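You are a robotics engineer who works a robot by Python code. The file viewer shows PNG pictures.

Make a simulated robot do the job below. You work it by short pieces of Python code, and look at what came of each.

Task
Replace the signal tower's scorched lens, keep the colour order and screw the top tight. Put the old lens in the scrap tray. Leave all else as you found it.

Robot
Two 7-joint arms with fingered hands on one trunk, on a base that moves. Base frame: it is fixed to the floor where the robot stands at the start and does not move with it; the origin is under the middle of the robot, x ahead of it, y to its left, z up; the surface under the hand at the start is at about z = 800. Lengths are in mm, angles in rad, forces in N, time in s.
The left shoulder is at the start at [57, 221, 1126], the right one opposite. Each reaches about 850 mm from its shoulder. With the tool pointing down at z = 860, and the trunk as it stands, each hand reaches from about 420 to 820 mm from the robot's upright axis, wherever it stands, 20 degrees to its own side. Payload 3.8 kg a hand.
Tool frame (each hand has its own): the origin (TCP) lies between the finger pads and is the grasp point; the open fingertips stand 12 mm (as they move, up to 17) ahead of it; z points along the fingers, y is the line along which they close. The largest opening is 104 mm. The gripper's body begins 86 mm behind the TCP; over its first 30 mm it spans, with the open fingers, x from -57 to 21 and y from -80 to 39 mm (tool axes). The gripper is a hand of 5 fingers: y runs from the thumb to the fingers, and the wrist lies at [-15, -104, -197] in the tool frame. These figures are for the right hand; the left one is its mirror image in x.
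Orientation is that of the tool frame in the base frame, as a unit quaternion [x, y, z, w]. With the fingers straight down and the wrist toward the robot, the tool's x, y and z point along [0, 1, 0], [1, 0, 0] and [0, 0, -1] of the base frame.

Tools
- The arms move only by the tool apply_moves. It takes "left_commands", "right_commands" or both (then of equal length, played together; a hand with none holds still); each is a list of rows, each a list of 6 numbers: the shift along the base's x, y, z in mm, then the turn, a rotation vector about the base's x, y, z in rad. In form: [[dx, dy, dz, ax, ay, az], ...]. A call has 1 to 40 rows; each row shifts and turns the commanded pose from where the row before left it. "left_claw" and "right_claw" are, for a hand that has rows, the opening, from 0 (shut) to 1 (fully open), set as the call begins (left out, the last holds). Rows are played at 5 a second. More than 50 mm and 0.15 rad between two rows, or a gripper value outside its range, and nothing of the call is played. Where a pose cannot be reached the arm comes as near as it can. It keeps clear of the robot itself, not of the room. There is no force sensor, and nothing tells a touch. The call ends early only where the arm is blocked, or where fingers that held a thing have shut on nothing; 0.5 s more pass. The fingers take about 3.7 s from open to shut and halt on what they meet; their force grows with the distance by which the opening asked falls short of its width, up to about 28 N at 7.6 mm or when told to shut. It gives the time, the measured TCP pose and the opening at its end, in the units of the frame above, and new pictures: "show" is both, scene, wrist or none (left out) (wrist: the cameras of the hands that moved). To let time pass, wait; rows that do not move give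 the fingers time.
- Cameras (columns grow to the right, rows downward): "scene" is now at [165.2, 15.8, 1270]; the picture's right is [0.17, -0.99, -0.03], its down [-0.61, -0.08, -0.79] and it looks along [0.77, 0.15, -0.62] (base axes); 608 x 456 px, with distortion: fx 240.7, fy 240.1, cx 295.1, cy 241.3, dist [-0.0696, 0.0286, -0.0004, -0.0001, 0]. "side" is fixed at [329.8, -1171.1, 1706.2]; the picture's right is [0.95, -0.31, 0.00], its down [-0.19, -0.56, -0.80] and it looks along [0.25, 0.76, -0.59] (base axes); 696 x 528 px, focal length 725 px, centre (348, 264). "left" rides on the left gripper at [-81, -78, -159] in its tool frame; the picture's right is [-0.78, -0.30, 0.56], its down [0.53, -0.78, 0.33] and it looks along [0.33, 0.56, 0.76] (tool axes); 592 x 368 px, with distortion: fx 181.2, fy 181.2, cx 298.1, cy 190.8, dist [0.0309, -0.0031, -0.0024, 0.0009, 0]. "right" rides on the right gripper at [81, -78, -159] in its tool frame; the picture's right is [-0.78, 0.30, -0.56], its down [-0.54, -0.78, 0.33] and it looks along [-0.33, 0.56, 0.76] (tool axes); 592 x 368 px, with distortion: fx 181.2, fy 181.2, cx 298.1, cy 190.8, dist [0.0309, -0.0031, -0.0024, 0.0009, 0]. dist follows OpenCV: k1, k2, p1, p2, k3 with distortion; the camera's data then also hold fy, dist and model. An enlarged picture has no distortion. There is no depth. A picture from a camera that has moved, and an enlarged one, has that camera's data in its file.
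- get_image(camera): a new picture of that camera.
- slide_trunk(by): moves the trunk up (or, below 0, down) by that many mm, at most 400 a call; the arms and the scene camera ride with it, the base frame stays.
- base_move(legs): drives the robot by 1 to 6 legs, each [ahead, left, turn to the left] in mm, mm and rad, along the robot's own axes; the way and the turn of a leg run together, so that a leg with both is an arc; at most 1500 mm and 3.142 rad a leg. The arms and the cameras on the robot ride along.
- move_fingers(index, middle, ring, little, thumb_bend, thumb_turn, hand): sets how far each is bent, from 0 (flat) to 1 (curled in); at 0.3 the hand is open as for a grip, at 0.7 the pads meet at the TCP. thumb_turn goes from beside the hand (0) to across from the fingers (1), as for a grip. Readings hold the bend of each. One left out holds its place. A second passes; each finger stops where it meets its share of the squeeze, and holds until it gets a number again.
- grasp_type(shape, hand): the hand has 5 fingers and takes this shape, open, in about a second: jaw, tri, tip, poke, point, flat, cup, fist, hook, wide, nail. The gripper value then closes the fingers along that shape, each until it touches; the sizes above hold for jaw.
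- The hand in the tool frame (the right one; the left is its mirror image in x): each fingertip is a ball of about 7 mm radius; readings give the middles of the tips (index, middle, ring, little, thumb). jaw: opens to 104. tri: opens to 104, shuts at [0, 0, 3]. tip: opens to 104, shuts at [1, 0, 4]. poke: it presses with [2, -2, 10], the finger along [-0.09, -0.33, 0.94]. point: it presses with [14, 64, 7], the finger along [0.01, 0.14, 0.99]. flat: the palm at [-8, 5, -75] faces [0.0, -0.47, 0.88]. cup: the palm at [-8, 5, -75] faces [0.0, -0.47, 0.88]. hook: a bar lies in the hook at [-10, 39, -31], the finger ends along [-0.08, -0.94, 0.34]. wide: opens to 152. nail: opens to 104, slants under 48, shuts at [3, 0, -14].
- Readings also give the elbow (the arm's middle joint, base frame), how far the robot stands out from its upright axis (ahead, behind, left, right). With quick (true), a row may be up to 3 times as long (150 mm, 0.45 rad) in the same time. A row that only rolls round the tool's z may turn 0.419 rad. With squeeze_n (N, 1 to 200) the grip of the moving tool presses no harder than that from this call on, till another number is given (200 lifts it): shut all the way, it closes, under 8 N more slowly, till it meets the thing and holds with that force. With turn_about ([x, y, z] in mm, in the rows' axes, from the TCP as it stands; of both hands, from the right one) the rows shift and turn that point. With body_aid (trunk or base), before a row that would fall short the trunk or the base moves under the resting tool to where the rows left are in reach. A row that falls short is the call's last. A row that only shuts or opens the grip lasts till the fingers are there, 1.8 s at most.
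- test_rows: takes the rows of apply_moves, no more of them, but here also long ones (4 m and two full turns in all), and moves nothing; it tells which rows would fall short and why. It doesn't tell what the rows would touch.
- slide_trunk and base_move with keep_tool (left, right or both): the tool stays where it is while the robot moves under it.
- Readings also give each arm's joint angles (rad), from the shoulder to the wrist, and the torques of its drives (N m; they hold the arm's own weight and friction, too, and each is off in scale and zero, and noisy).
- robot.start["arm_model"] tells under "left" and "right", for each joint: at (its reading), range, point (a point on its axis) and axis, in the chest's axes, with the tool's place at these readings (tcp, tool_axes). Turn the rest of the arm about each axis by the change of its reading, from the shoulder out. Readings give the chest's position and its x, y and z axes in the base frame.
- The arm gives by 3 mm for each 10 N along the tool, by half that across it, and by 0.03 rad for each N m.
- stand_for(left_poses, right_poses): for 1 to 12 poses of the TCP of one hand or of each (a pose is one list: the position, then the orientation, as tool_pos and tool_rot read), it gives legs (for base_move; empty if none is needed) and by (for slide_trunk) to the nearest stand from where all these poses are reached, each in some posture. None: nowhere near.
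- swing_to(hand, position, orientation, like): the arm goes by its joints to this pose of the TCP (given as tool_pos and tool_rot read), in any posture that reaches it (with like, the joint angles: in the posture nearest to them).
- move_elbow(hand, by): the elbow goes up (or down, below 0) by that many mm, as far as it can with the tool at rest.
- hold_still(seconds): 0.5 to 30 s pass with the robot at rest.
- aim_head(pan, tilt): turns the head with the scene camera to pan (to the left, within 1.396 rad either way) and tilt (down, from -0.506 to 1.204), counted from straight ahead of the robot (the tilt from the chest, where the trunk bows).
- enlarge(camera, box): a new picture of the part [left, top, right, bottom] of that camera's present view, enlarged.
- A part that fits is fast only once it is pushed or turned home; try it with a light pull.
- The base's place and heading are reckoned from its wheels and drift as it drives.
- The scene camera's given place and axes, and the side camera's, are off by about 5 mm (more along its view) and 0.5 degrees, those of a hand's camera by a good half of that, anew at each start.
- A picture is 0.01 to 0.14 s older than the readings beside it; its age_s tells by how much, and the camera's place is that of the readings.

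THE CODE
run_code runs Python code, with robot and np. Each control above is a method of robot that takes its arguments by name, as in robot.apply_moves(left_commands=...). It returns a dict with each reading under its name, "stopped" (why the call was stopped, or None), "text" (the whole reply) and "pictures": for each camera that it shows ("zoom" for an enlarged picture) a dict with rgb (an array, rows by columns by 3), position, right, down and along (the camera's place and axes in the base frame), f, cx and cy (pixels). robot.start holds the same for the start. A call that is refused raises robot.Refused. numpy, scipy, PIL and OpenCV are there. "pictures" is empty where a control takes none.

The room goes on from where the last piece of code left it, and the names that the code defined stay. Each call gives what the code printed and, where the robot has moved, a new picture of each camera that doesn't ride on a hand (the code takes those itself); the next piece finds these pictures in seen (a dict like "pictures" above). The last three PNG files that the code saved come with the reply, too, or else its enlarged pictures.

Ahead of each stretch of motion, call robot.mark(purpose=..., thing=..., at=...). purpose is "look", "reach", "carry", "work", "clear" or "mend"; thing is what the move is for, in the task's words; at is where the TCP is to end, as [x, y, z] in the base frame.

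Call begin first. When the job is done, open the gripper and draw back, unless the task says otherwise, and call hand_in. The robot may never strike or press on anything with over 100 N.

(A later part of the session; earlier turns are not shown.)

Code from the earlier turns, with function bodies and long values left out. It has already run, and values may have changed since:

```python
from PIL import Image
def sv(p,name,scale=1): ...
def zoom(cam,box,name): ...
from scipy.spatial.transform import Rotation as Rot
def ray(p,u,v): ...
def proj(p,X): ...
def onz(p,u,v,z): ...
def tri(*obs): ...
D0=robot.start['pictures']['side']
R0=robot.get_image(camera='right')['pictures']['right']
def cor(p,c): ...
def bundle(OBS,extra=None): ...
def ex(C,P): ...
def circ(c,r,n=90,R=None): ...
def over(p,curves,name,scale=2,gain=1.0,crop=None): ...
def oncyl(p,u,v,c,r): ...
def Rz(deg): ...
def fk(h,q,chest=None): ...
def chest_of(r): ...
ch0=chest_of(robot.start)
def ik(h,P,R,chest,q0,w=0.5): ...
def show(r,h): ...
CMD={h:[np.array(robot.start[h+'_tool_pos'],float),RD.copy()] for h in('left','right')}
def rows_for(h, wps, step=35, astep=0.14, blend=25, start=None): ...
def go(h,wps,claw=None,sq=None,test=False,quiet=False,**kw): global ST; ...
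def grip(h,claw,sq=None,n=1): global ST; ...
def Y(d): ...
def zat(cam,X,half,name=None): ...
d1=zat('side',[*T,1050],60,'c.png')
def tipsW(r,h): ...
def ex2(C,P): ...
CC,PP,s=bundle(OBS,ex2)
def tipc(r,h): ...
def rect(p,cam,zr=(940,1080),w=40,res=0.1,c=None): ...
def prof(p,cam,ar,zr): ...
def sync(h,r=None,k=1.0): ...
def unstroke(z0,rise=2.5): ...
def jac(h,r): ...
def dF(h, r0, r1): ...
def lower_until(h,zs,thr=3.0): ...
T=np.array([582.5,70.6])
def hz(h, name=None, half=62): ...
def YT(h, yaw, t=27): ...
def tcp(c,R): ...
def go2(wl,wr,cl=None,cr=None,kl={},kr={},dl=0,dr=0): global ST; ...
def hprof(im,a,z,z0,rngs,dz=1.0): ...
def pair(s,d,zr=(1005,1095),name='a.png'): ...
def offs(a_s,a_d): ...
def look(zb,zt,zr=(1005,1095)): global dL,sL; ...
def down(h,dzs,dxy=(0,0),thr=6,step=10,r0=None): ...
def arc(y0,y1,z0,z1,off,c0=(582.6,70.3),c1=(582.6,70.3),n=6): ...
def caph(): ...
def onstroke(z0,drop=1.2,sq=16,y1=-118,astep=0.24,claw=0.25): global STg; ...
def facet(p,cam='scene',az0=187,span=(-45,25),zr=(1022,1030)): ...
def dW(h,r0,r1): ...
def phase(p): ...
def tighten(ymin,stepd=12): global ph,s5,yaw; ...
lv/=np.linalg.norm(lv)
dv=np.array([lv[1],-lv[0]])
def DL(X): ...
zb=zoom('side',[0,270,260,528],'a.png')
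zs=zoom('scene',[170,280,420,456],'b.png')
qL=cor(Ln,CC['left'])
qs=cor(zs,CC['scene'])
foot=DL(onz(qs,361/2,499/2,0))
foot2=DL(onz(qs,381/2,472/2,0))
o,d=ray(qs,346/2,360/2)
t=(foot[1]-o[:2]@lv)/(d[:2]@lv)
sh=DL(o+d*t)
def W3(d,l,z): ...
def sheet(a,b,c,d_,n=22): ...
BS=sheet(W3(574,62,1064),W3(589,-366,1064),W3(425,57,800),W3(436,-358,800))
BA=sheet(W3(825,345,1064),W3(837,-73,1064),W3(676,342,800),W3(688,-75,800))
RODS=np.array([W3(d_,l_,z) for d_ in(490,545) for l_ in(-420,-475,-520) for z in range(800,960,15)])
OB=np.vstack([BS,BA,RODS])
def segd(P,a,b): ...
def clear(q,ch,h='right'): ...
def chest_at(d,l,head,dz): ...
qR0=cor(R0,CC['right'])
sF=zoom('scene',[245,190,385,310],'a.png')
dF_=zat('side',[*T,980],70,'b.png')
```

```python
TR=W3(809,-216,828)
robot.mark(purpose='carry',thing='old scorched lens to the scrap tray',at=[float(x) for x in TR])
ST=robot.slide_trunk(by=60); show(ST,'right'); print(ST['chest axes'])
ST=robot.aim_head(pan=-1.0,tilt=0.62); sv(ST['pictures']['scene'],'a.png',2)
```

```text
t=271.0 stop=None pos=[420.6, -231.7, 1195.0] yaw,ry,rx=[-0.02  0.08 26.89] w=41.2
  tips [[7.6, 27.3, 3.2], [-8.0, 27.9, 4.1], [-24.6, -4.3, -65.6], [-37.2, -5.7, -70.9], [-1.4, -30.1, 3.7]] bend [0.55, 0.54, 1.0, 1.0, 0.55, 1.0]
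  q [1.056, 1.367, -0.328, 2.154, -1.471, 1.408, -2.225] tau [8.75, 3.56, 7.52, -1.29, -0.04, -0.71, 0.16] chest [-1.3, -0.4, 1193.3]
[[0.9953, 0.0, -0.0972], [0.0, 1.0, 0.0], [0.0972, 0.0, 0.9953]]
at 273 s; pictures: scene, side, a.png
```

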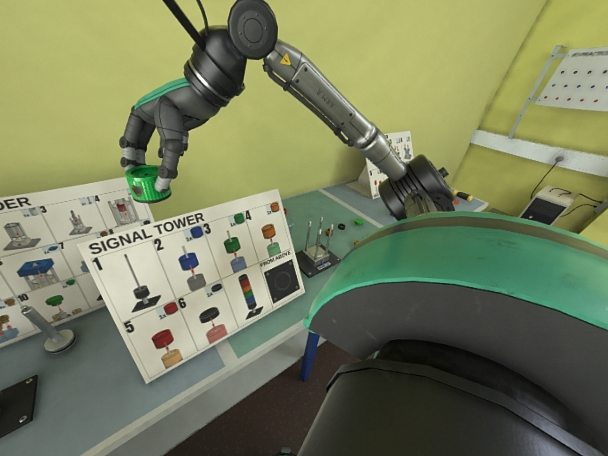

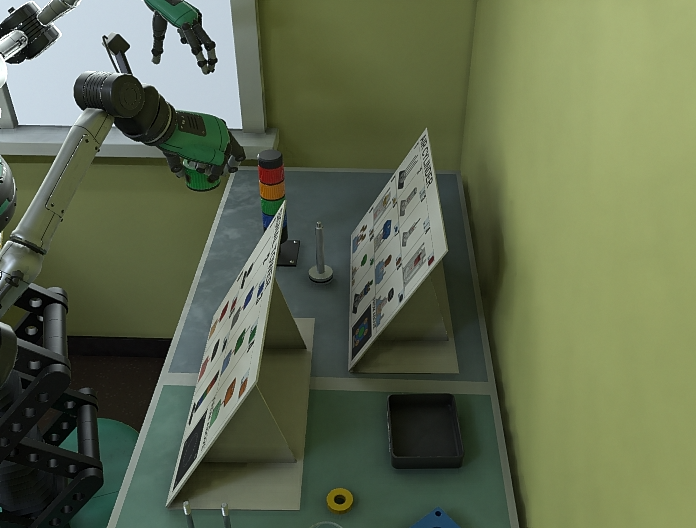

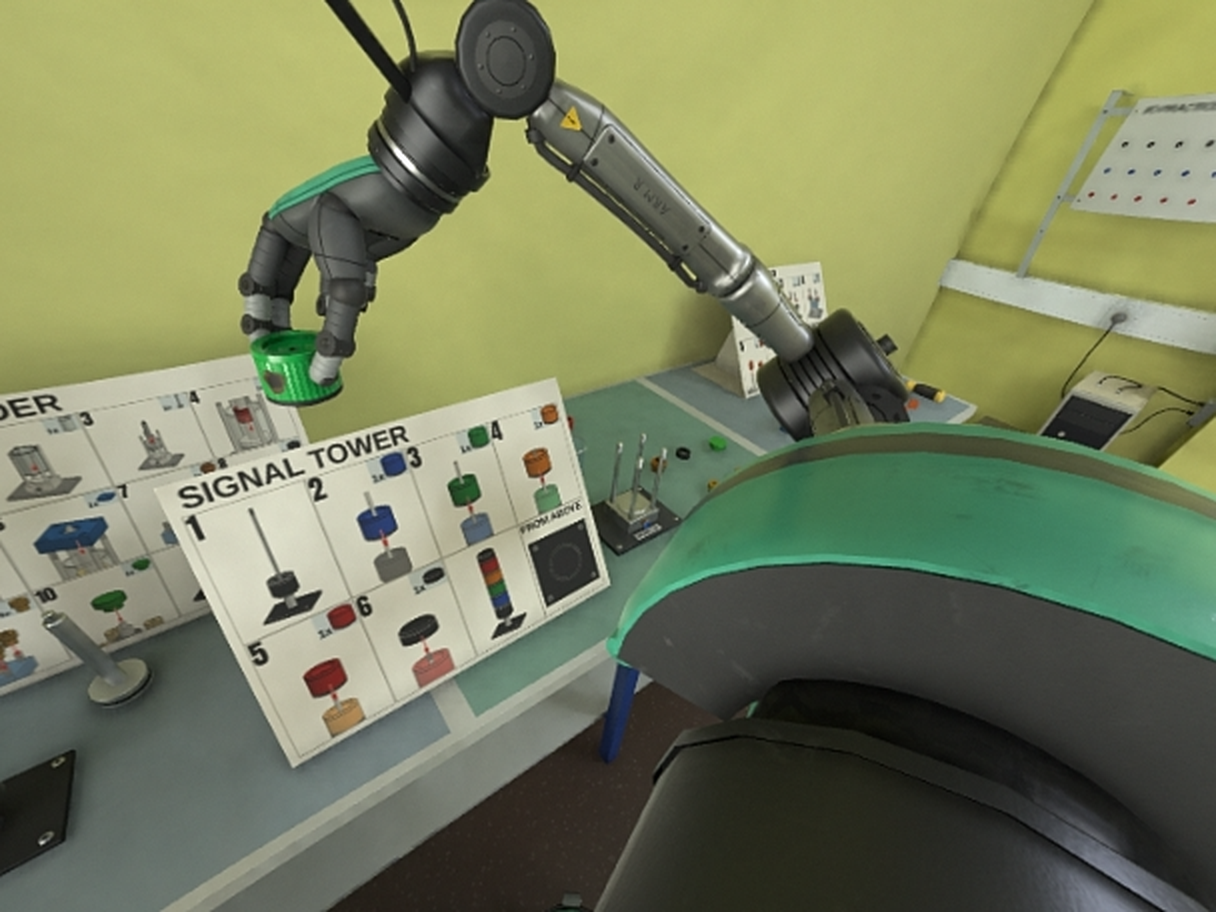

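```python
qS=cor(ST['pictures']['scene'],CC['scene']); print('leg',DL(onz(qS,610/2,762/2,0)))
print('rod tops',[ (DL(tri((qS,u/2,v/2),(cor(zb,CC['side']),a/2,b/2))[0]),tri((qS,u/2,v/2),(cor(zb,CC['side']),a/2,b/2))[1]) for u,v,a,b in((640,460,763,957),(620,444,918,963))])
c1=chest_of(ST)
def chest_at(d,l,head,dz=0):
    Rb=Rz(head); return (W3(d,l,0)+Rb@(c1[0]*[1,1,0])+[0,0,c1[0][2]+dz],Rb@c1[1])
for (bd,bl,head) in((125,-300,10),(125,-330,12),(120,-300,18),(120,-260,18)):
    ch=chest_at(bd,bl,head)
    for yw in(0,6,12):
        R=YT('right',yw); out=[]
        for q0 in([0.9,.8,-0.8,1.3,-2.1,.9,-2.0],[1.6,.8,-1.7,1.3,-2.1,.7,-2.0]):
            q,e=ik('right',tcp(TR,R),R,ch,np.array(q0)); c=clear(q,ch); k=min(c,key=c.get)
            if e<2: out.append(f"{q} elbz {fk('right',q,ch)[2][3][2]:.0f} {k} {c[k]:.0f}")
        if out: print((bd,bl,head,yw),' | '.join(out))
B=W3(122,-320,0)
Ln2=robot.get_image(camera='left')['pictures']['left']
over(qL,[circ(B,330),circ(B+[0,0,200],330)],'a.png',gain=1.4); over(cor(Ln2,CC['left']),[circ(B,330)],'b.png',gain=1.4)
```

```text
leg [ 439.11 -471.94    0.  ]
rod tops [(array([ 504.48, -453.53,  947.2 ]), [1.1, 1.1]), (array([ 550.83, -454.22,  947.8 ]), [1.3, 1.3])]
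(125, -300, 10, 0) [ 1.09  0.95 -1.28  1.32 -1.82  0.53 -2.47] elbz 1092 fore 69 | [ 1.41  0.96 -1.76  1.32 -1.64  0.37 -2.41] elbz 1136 fore 68
(125, -300, 10, 6) [ 1.14  0.94 -1.33  1.24 -1.57  0.53 -2.77] elbz 1097 fore 75 | [ 1.19  0.94 -1.4   1.24 -1.53  0.51 -2.77] elbz 1103 fore 75
(125, -330, 12, 0) [ 0.99  0.91 -1.12  1.31 -1.94  0.59 -2.42] elbz 1075 elb 72 | [ 1.41  0.94 -1.76  1.31 -1.73  0.38 -2.29] elbz 1135 fore 74
(125, -330, 12, 6) [ 1.11  0.91 -1.28  1.24 -1.66  0.55 -2.68] elbz 1090 fore 81 | [ 1.36  0.93 -1.67  1.24 -1.46  0.41 -2.68] elbz 1126 fore 81
(125, -330, 12, 12) [ 1.14  0.89 -1.29  1.16 -1.45  0.58 -2.96] elbz 1092 elb 81 | [ 1.2   0.9  -1.4   1.16 -1.38  0.55 -2.97] elbz 1102 fore 86
(120, -300, 18, 0) [ 0.67  1.09 -0.77  1.43 -1.93  0.61 -2.48] elbz 1072 elb 68 | [ 1.39  1.19 -1.76  1.43 -1.7   0.33 -2.33] elbz 1147 fore 71
(120, -300, 18, 6) [ 0.83  1.12 -0.99  1.37 -1.65  0.56 -2.73] elbz 1090 fore 78 | [ 1.31  1.17 -1.65  1.37 -1.39  0.38 -2.74] elbz 1138 fore 78
(120, -300, 18, 12) [ 0.76  1.06 -0.83  1.29 -1.55  0.66 -2.98] elbz 1074 elb 63 | [ 0.92  1.11 -1.08  1.29 -1.42  0.58 -3.  ] elbz 1096 fore 83
(120, -260, 18, 0) [ 0.58  1.19 -0.74  1.47 -1.79  0.55 -2.57] elbz 1088 fore 63 | [ 1.38  1.28 -1.77  1.47 -1.55  0.31 -2.51] elbz 1152 fore 63
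(120, -260, 18, 6) [ 0.68  1.19 -0.84  1.4  -1.56  0.56 -2.84] elbz 1093 fore 69 | [ 1.17  1.27 -1.5   1.4  -1.31  0.4  -2.89] elbz 1136 fore 70
at 273 s; pictures: a.png, b.png
```

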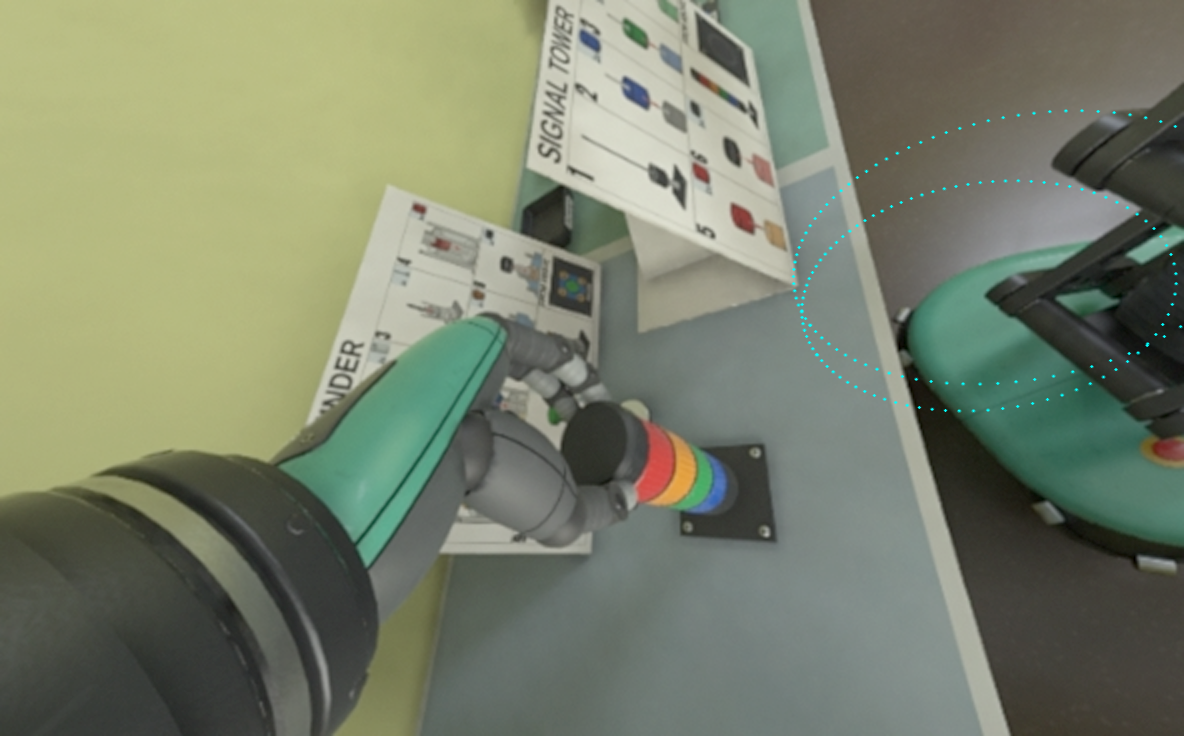

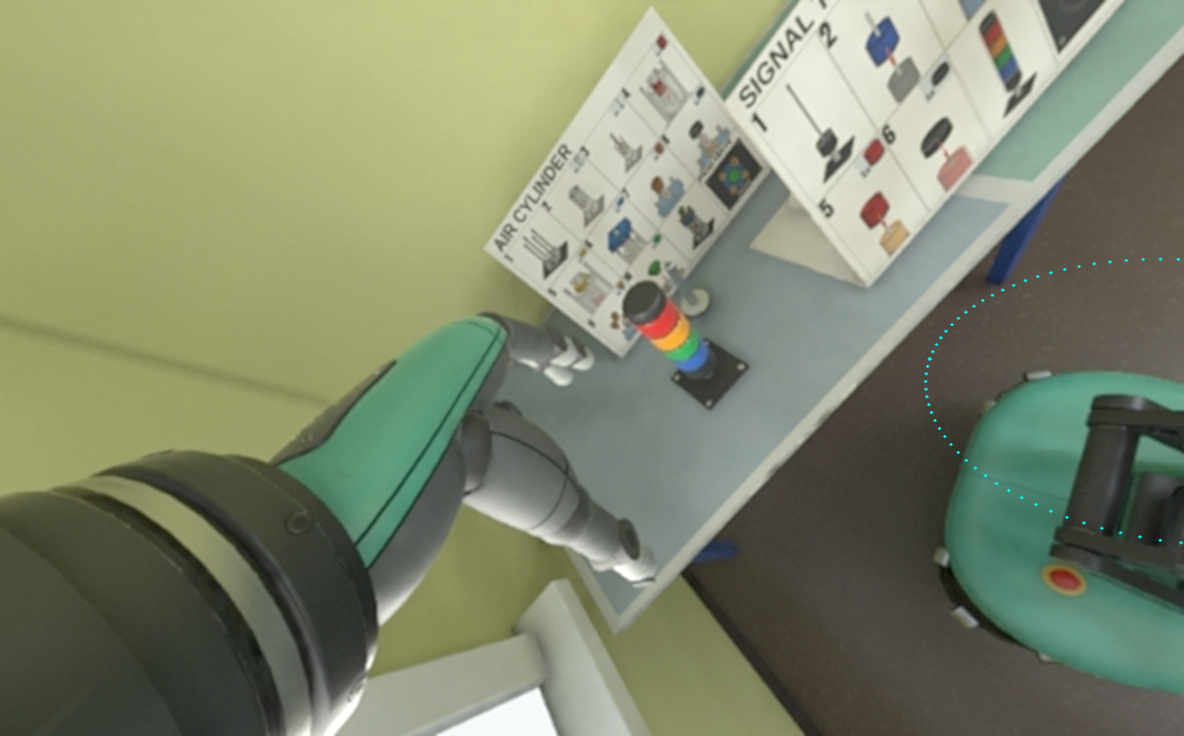

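```python
B=W3(115,-298,0)[:2]; x,y,hd=ST['robot x, y, heading']; th=np.radians(14)-hd
V=np.array([[np.sin(th)/th,-(1-np.cos(th))/th],[(1-np.cos(th))/th,np.sin(th)/th]])
leg=np.linalg.solve(V,Rz(-np.degrees(hd))[:2,:2]@(B-[x,y])); print(B,leg)
ST=robot.base_move(legs=[[float(leg[0]),float(leg[1]),float(th)]]); print(ST['text'])
rB=robot.get_image(camera='right')['pictures']['right']
rim=[np.linspace(W3(*a,828),W3(*b,828),12) for a,b in(((753,-149),(863,-143)),((863,-143),(869,-272)),((869,-272),(759,-278)),((759,-278),(753,-149)))]
over(cor(rB,CC['right']),rim+[np.linspace(W3(574,62,1064),W3(589,-366,1064),40)],'a.png',gain=1.3)
```

```text
[   2.14 -319.41] [ -39.09 -318.8 ]
clock: 275.4
left_tool_pos: [383.3, 10.2, 1178.6]
left_tool_rot: [0.849, 0.528, 0.0, 0.001]
left_grip_width: 100.0
left_shape: tri
left_bend: [0.31, 0.3, 0.95, 0.96, 0.32, 0.97]
left_fingertips: [[-9.4, 58.1, 2.9], [8.8, 59.0, 4.3], [25.4, -7.2, -55.1], [35.6, -7.7, -61.4], [-0.4, -59.0, 1.8]]
left_joint angles: [1.534, 1.171, -0.843, 1.936, 1.698, -1.506, 0.079]
left_joint torques: [11.24, 1.29, 7.47, -1.08, 0.17, 0.87, -0.02]
left_elbow: [47.2, 187.3, 1189.5]
right_tool_pos: [462.3, -441.7, 1196.3]
right_tool_rot: [0.597, 0.767, 0.143, -0.184]
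right_grip_width: 41.5
right_shape: tri
right_bend: [0.55, 0.54, 1.0, 1.0, 0.55, 1.0]
right_fingertips: [[7.6, 27.3, 3.2], [-9.3, 26.9, 4.2], [-24.6, -4.3, -65.6], [-37.2, -5.7, -70.9], [-0.2, -30.6, 3.1]]
right_joint angles: [1.059, 1.367, -0.326, 2.154, -1.468, 1.41, -2.224]
right_joint torques: [8.76, 3.35, 7.1, -0.96, -0.17, -0.66, 0.13]
right_elbow: [226.7, -785.8, 1176.8]
trunk travel left (down, up): [-265.0, 191.0]
robot x, y, heading: [0.8, -322.1, 0.247]
stands out: [523.0, 346.0, 558.0, 578.0]
chest position: [-3.5, -320.4, 1192.7]
chest axes: [[0.965, 0.2433, -0.0977], [-0.2446, 0.9696, -0.0011], [0.0945, 0.025, 0.9952]]
head pan, tilt: [-0.998, 0.618]
at 275 s; pictures: scene, side, a.png
```

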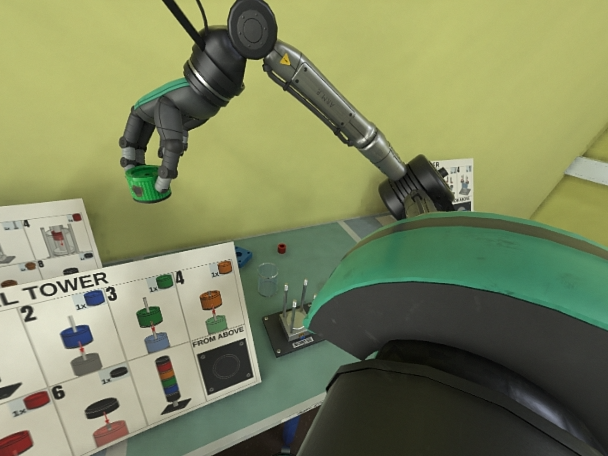

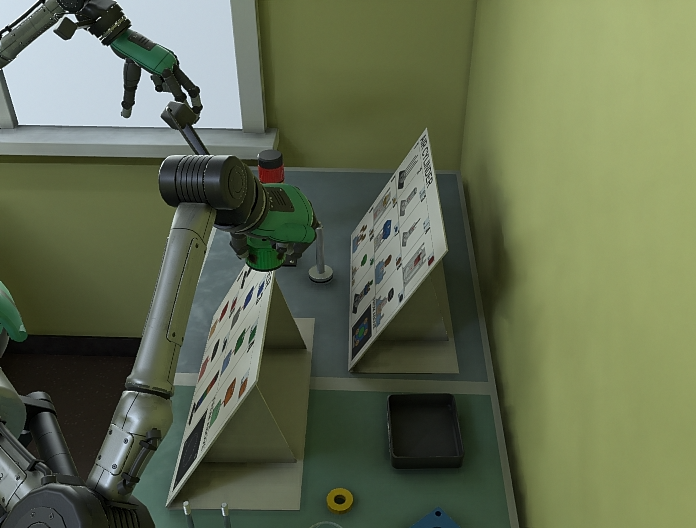

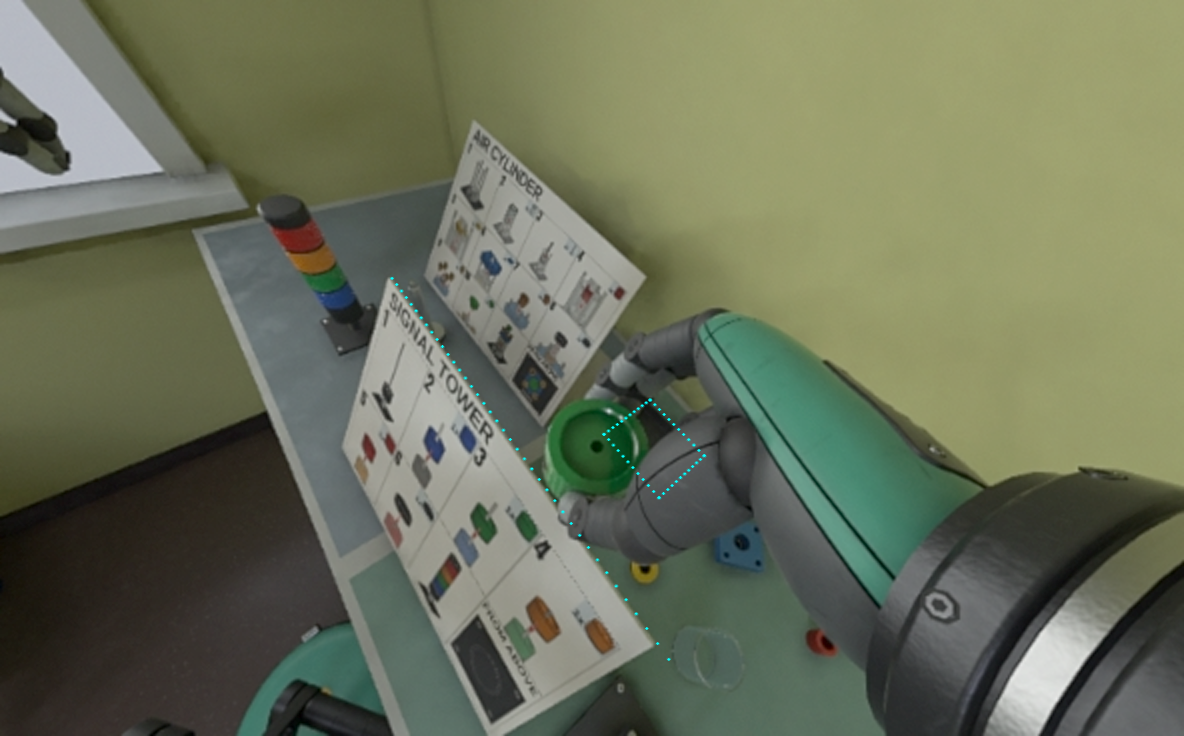

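```python
for h in('left','right'): CMD[h]=[np.array(ST[h+'_tool_pos'],float),Rot.from_quat(ST[h+'_tool_rot']).as_matrix()]
RT=YT('right',3); TR=W3(810,-214,828)
wp=[(tcp(W3(800,-222,1150),RT),RT),(tcp([*TR[:2],930],RT),None)]
go('right',wp+[(tcp(TR-[0,0,4],RT),None)],test=True)
go('right',wp,step=[32,28],blend=70)
print(clear(np.array(ST['right_joint angles']),chest_of(ST)),ST['right_elbow'])
q,e=ik('right',tcp(TR,RT),RT,chest_of(ST),np.array(ST['right_joint angles'])); print(q,e,clear(q,chest_of(ST)))
rC=zat('right',TR,110); over(cor(rC,CC['right']),rim,'a.png',gain=1.4)
```

```text
16 every row is in reach
right fingertips at the last pose, as now bent (base frame): [[710.0, -480.0, 827.0], [710.0, -495.0, 819.0], [682.0, -542.0, 874.0], [681.0, -555.0, 873.0], [653.0, -490.0, 824.0]]
t=279.6 stop=None pos=[680.8, -491.4, 933.9] yaw,ry,rx=[ 2.74  1.08 27.06] w=41.2
  tips [[7.6, 27.3, 3.2], [-7.6, 28.1, 4.0], [-24.6, -4.3, -65.6], [-37.2, -5.7, -70.9], [-0.5, -30.4, 3.2]] bend [0.55, 0.54, 1.0, 1.0, 0.55, 1.0]
  q [0.834, 0.997, -0.642, 1.442, -1.894, 0.908, -2.601] tau [13.23, 5.8, 8.44, 3.3, 0.23, -0.77, 0.11] chest [-2.9, -321.7, 1193.3]
  cmd [ 681.99 -488.35  933.21] err [-1.19 -3.05  0.69]
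{'up': np.float64(96.72581763626064), 'elb': np.float64(71.72581763626064), 'fore': np.float64(70.82635467046906), 'wr': np.float64(119.63996650923917), 'hand': np.float64(106.70079271434747), 'cam': np.float64(139.2891307797548)} [277.5, -722.6, 1077.4]
[ 0.73  0.89 -0.69  1.28 -1.9   0.72 -2.72] 0.0009090115395346399 {'up': np.float64(57.517652769598044), 'elb': np.float64(32.517652769598044), 'fore': np.float64(47.40830694630027), 'wr': np.float64(127.64749006235616), 'hand': np.float64(122.1477222124229), 'cam': np.float64(141.64846631128134)}
at 280 s; pictures: scene, side, a.png
```

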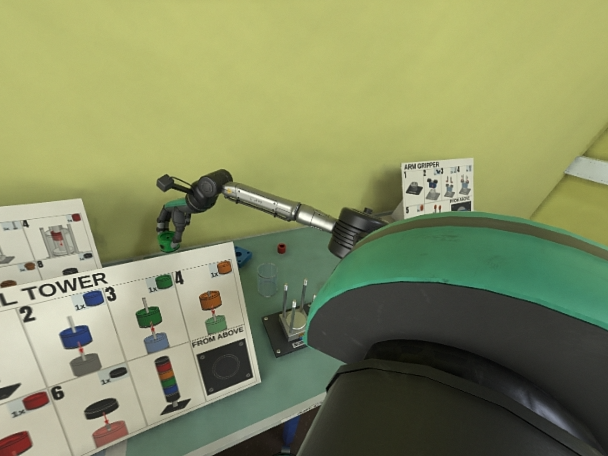

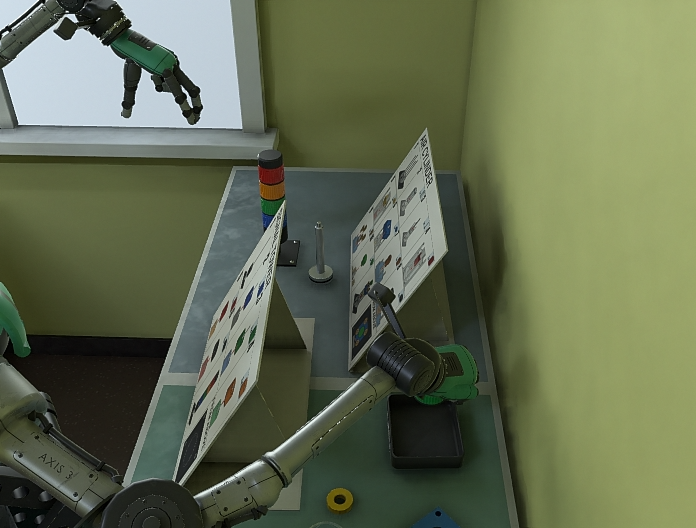

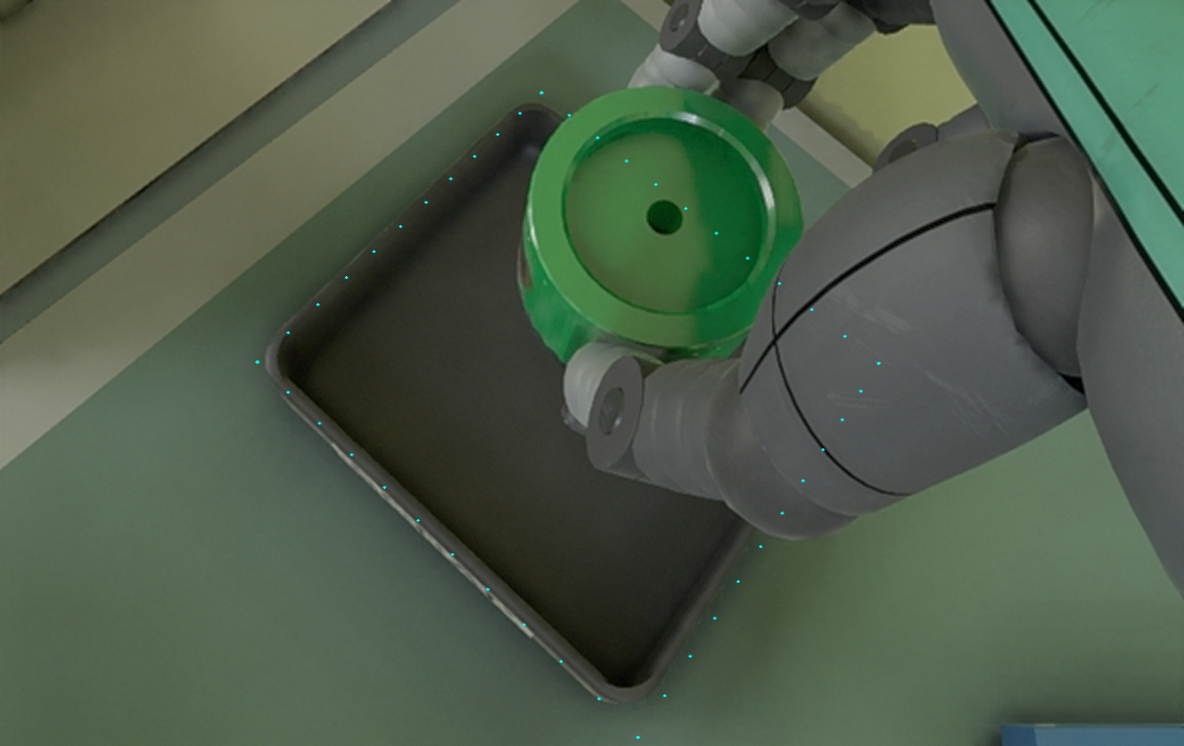

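```python
ST=robot.move_elbow(hand='right',by=45); show(ST,'right'); print(ST['right_elbow'])
q,e=ik('right',tcp(TR,RT),RT,chest_of(ST),np.array(ST['right_joint angles'])); c=clear(q,chest_of(ST)); print({k:round(v) for k,v in c.items()})
assert min(c.values())>40
sync('right')
TR=W3(809,-210,828)
go('right',[(tcp([*TR[:2],834],RT),None)],step=20)
print({k:round(v) for k,v in clear(np.array(ST['right_joint angles']),chest_of(ST)).items()})
r0=ST
for dz in(6,2.5,2):
    go('right',[(CMD['right'][0]-[0,0,dz],None)],quiet=True); f=dF('right',r0,ST); print(CMD['right'][0],ST['right_tool_pos'],f)
    if f[2]<-4.5: break
rD=zat('right',TR,110); over(rD,[],'a.png',gain=1.4); dD=zat('side',TR,70,'b.png')
```

```text
t=280.6 stop=None pos=[681.1, -490.9, 933.8] yaw,ry,rx=[ 2.72  1.15 26.98] w=41.5
  tips [[7.6, 27.3, 3.2], [-7.6, 28.1, 4.0], [-24.6, -4.3, -65.6], [-37.2, -5.7, -70.9], [-0.3, -29.2, 3.3]] bend [0.55, 0.54, 1.0, 1.0, 0.55, 1.0]
  q [1.066, 1.101, -1.007, 1.44, -1.749, 0.771, -2.553] tau [13.46, 4.64, 8.7, 2.41, 0.24, -0.71, 0.1] chest [-2.8, -321.7, 1193.3]
[284.4, -734.4, 1117.4]
{'up': 95, 'elb': 70, 'fore': 69, 'wr': 128, 'hand': 122, 'cam': 142}
t=281.9 stop=None pos=[684.6, -483.8, 835.0] yaw,ry,rx=[ 2.72  1.16 27.14] w=41.5
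  tips [[7.6, 27.3, 3.2], [-7.6, 28.1, 4.0], [-24.6, -4.3, -65.6], [-37.2, -5.7, -70.9], [-0.3, -29.2, 3.3]] bend [0.55, 0.54, 1.0, 1.0, 0.55, 1.0]
  q [0.944, 0.983, -1.045, 1.279, -1.752, 0.593, -2.653] tau [13.83, 5.73, 7.95, 2.91, 0.12, -0.86, 0.11] chest [-2.5, -321.7, 1193.3]
  cmd [ 682.47 -484.26  837.21] err [ 2.13  0.46 -2.21]
{'up': 94, 'elb': 69, 'fore': 65, 'wr': 127, 'hand': 116, 'cam': 141}
[ 682.47 -484.26  831.21] [686.4, -483.7, 833.0] [ 0.79  0.14 -3.92]
[ 682.47 -484.26  828.71] [685.9, -483.9, 832.6] [ 0.88  1.07 -7.74]
at 283 s; pictures: scene, side, a.png, b.png
```

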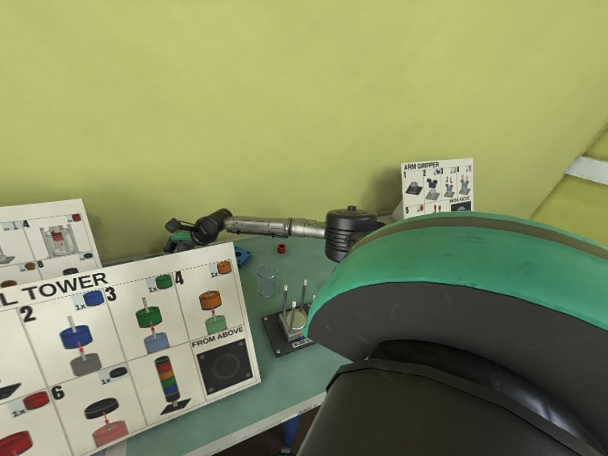

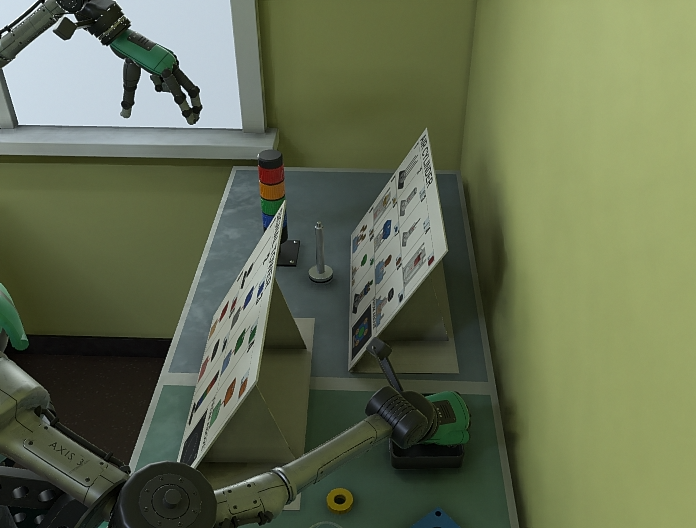

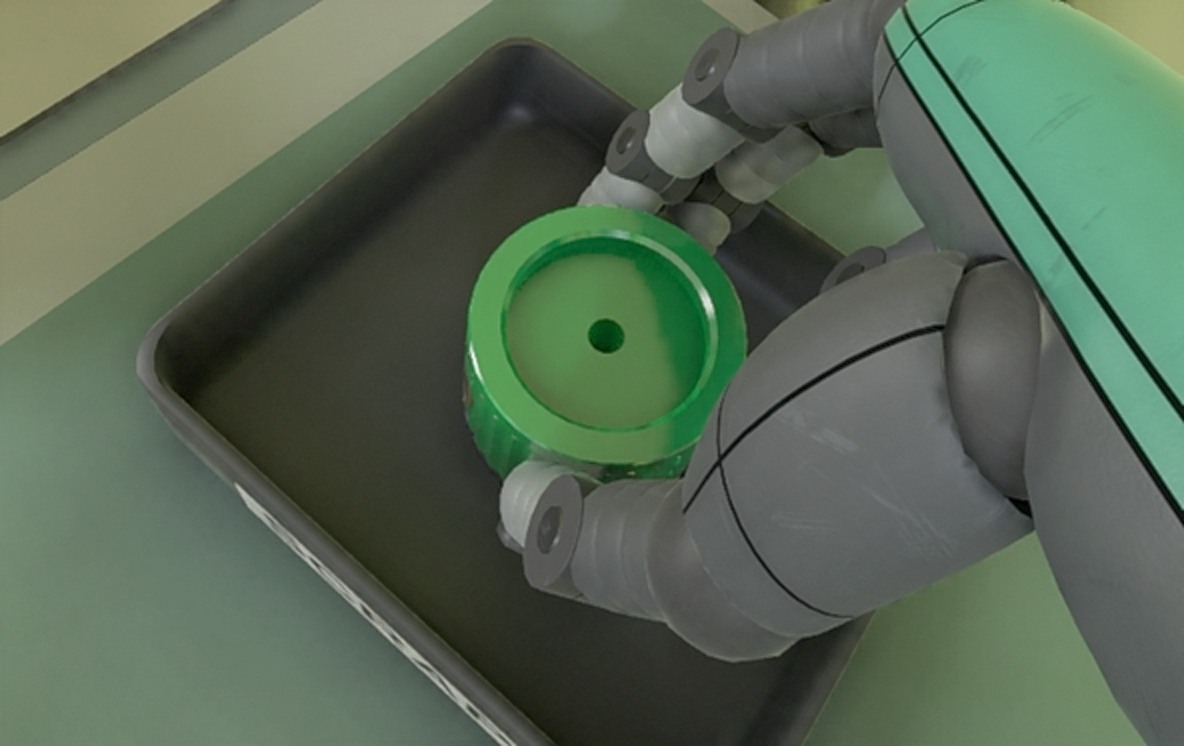

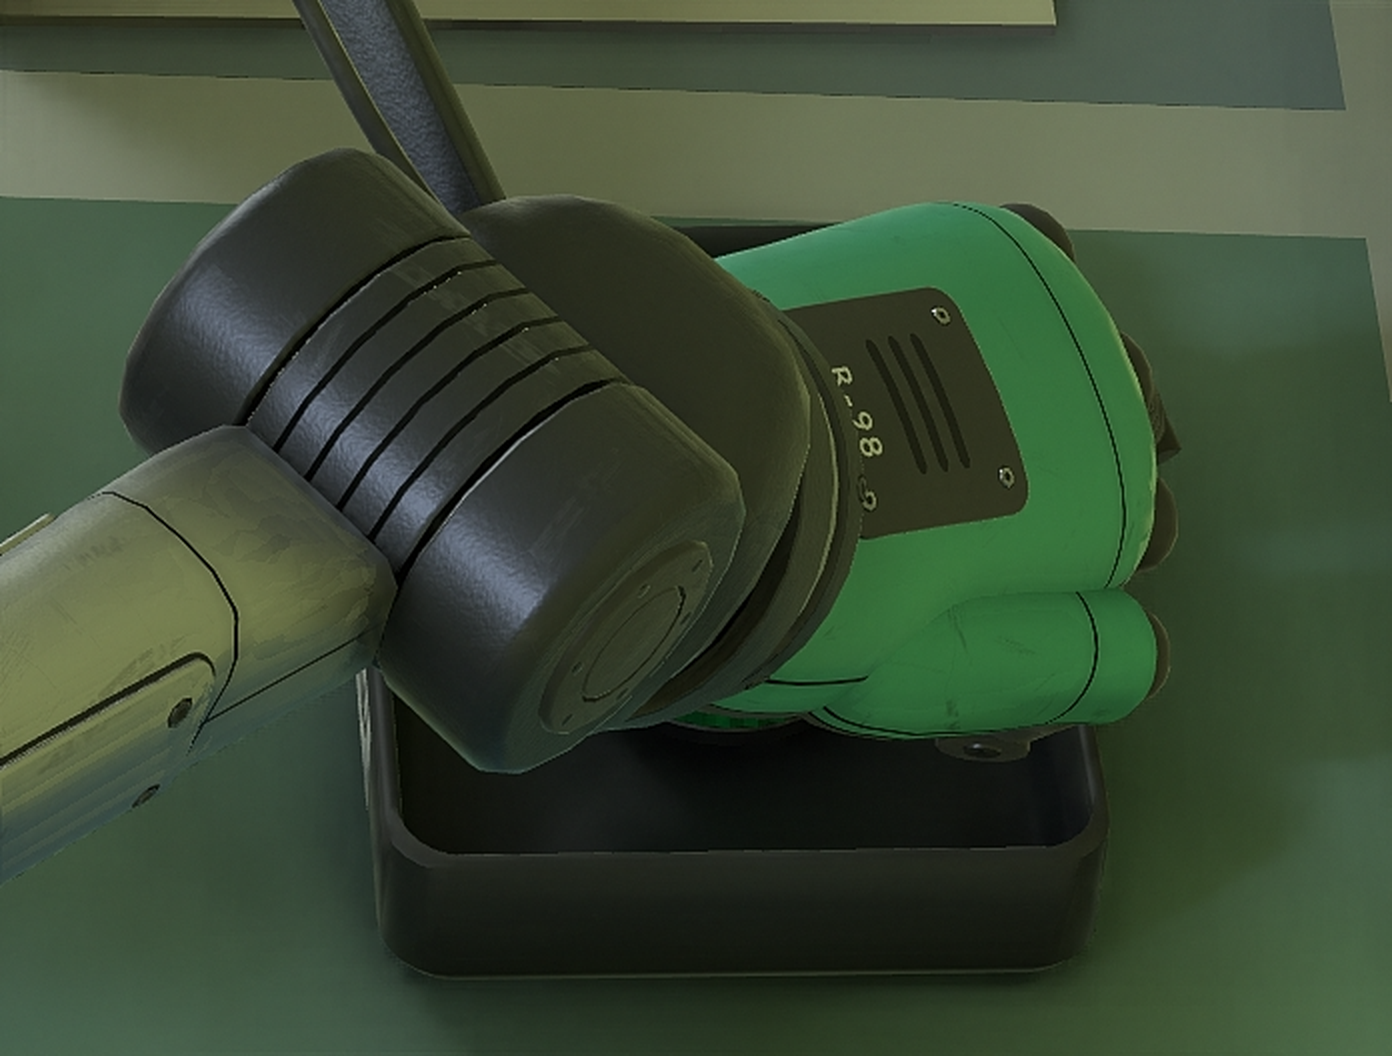

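```python
robot.mark(purpose='clear',thing='old lens in the scrap tray',at=[480,-445,1195])
go('right',[(CMD['right'][0]+[-1,0,3],None)],claw=0.55,quiet=True)
grip('right',0.55)
go('right',[(CMD['right'][0]+[-1,0,70],None)],step=18)
go('right',[(tcp(W3(800,-222,1160),RT),None),([480,-445,1195],YT('right',12))],step=[32,35],blend=70,claw=1.0)
dE=zoom('side',[330,360,530,528],'a.png')
Df=robot.get_image(camera='side')['pictures']['side']
Image.fromarray(np.hstack([D0['rgb'],Df['rgb']])).save('b.png')
lE=zat('left',[*T,940],70,'c.png')
```

```text
t=284.3 stop=None pos=[684.3, -485.2, 831.9] yaw,ry,rx=[ 2.62  1.21 27.04] w=57.2
  tips [[8.8, 35.0, 4.0], [-8.9, 36.8, 3.9], [-25.4, -7.6, -57.6], [-37.5, -6.9, -64.9], [0.6, -36.7, 3.1]] bend [0.48, 0.48, 0.96, 0.97, 0.48, 0.99]
  q [0.937, 0.983, -1.047, 1.279, -1.758, 0.585, -2.651] tau [13.99, 4.7, 7.94, 2.45, 0.18, -0.68, 0.1] chest [-3.5, -322.5, 1194.9]
t=286.2 stop=None pos=[681.0, -483.7, 900.1] yaw,ry,rx=[ 2.62  1.21 27.04] w=57.2
  tips [[8.8, 35.0, 4.0], [-8.9, 36.8, 3.9], [-25.0, -6.8, -55.2], [-35.0, -8.3, -62.1], [0.6, -36.7, 3.1]] bend [0.48, 0.48, 0.95, 0.96, 0.48, 0.99]
  q [1.016, 1.066, -1.014, 1.412, -1.778, 0.712, -2.555] tau [12.77, 4.61, 8.37, 2.65, 0.09, -0.84, 0.09] chest [-3.6, -322.5, 1194.9]
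  cmd [ 680.47 -484.26  901.71] err [ 0.53  0.56 -1.61]
t=289.6 stop=None pos=[482.1, -442.1, 1193.6] yaw,ry,rx=[10.48  5.13 26.34] w=97.6
  tips [[8.6, 57.6, 2.4], [-9.1, 59.4, 3.9], [-25.0, -6.8, -55.2], [-35.0, -8.3, -62.1], [0.6, -59.0, 0.8]] bend [0.3, 0.3, 0.95, 0.96, 0.35, 0.97]
  q [1.433, 1.415, -0.754, 2.114, -1.466, 1.326, -2.206] tau [8.86, 0.36, 7.31, -1.48, -0.07, -0.59, 0.07] chest [-1.5, -321.4, 1192.4]
  cmd [ 480. -445. 1195.] err [ 2.1  2.9 -1.4]
at 291 s; pictures: scene, side, a.png, b.png, c.png
```

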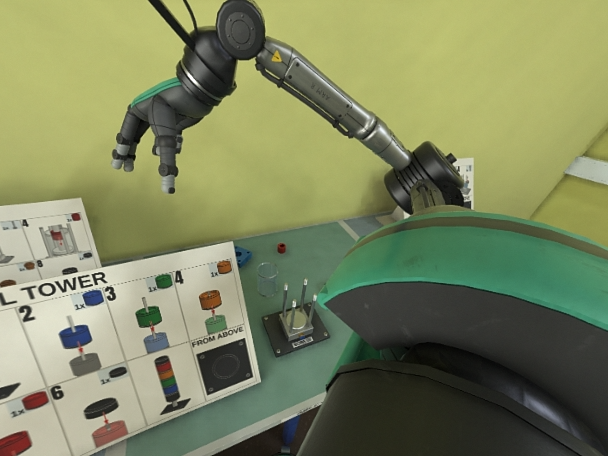

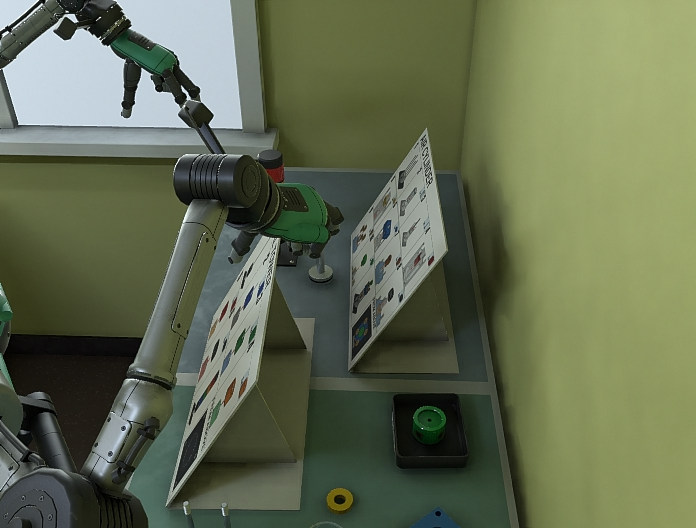

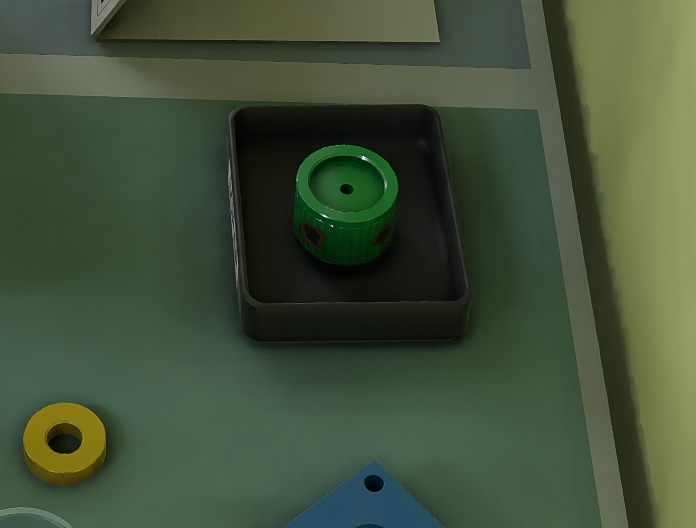

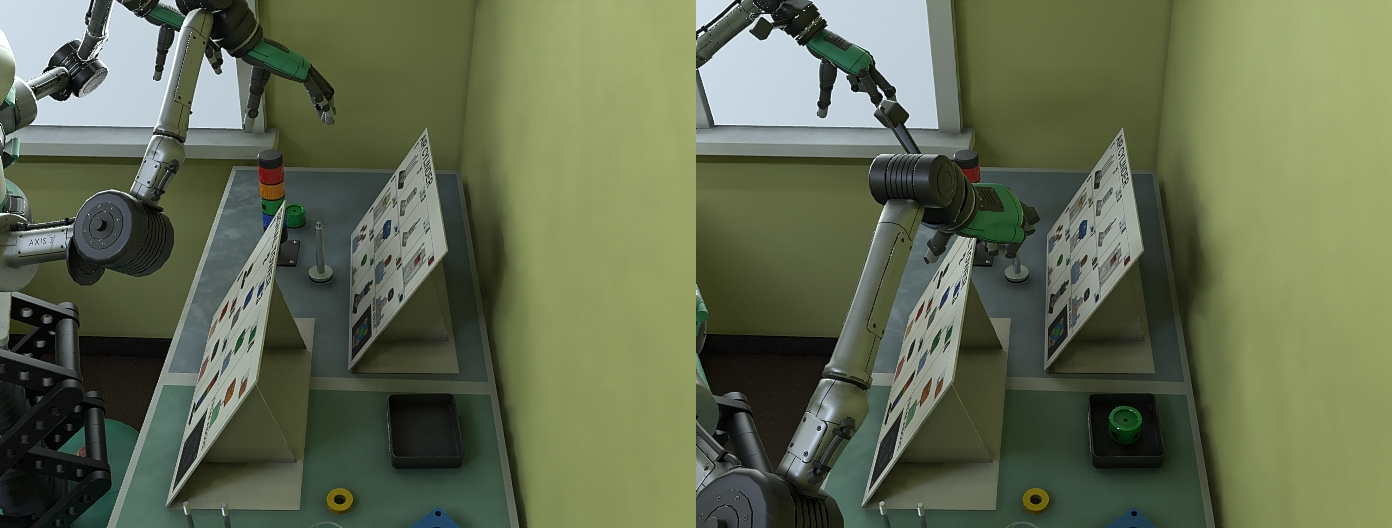

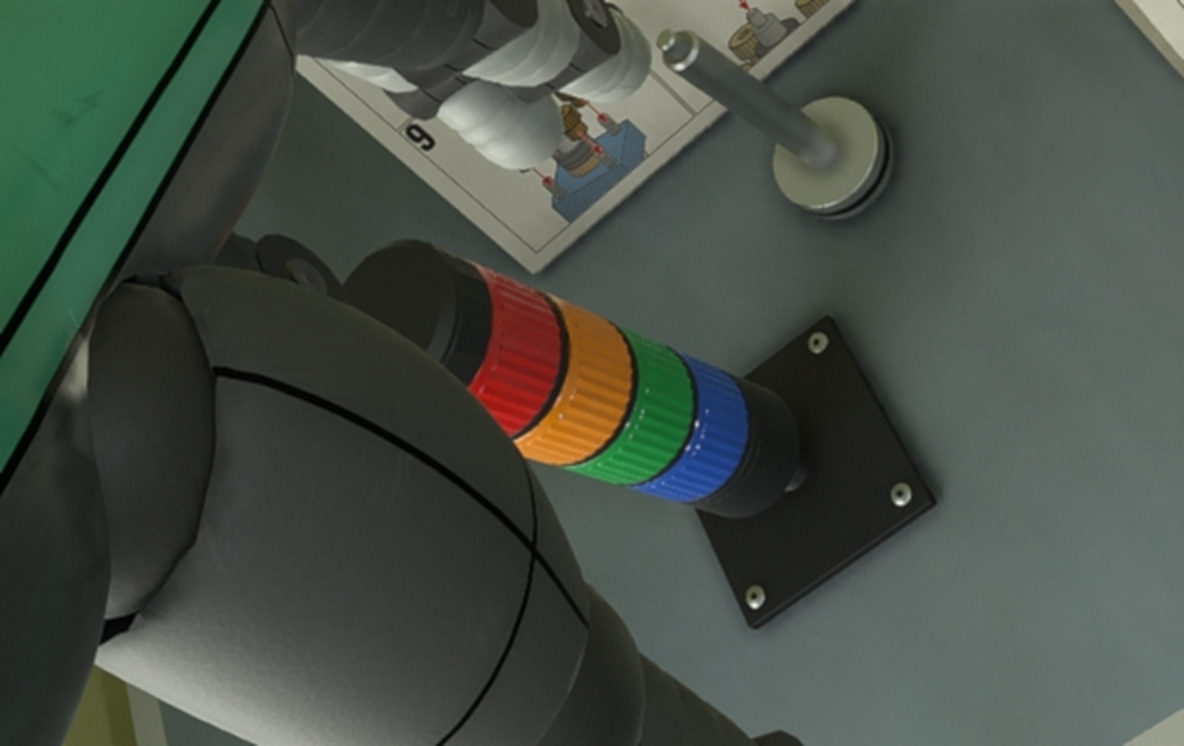

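Request:
hand_in()

```text
Handed in.
```

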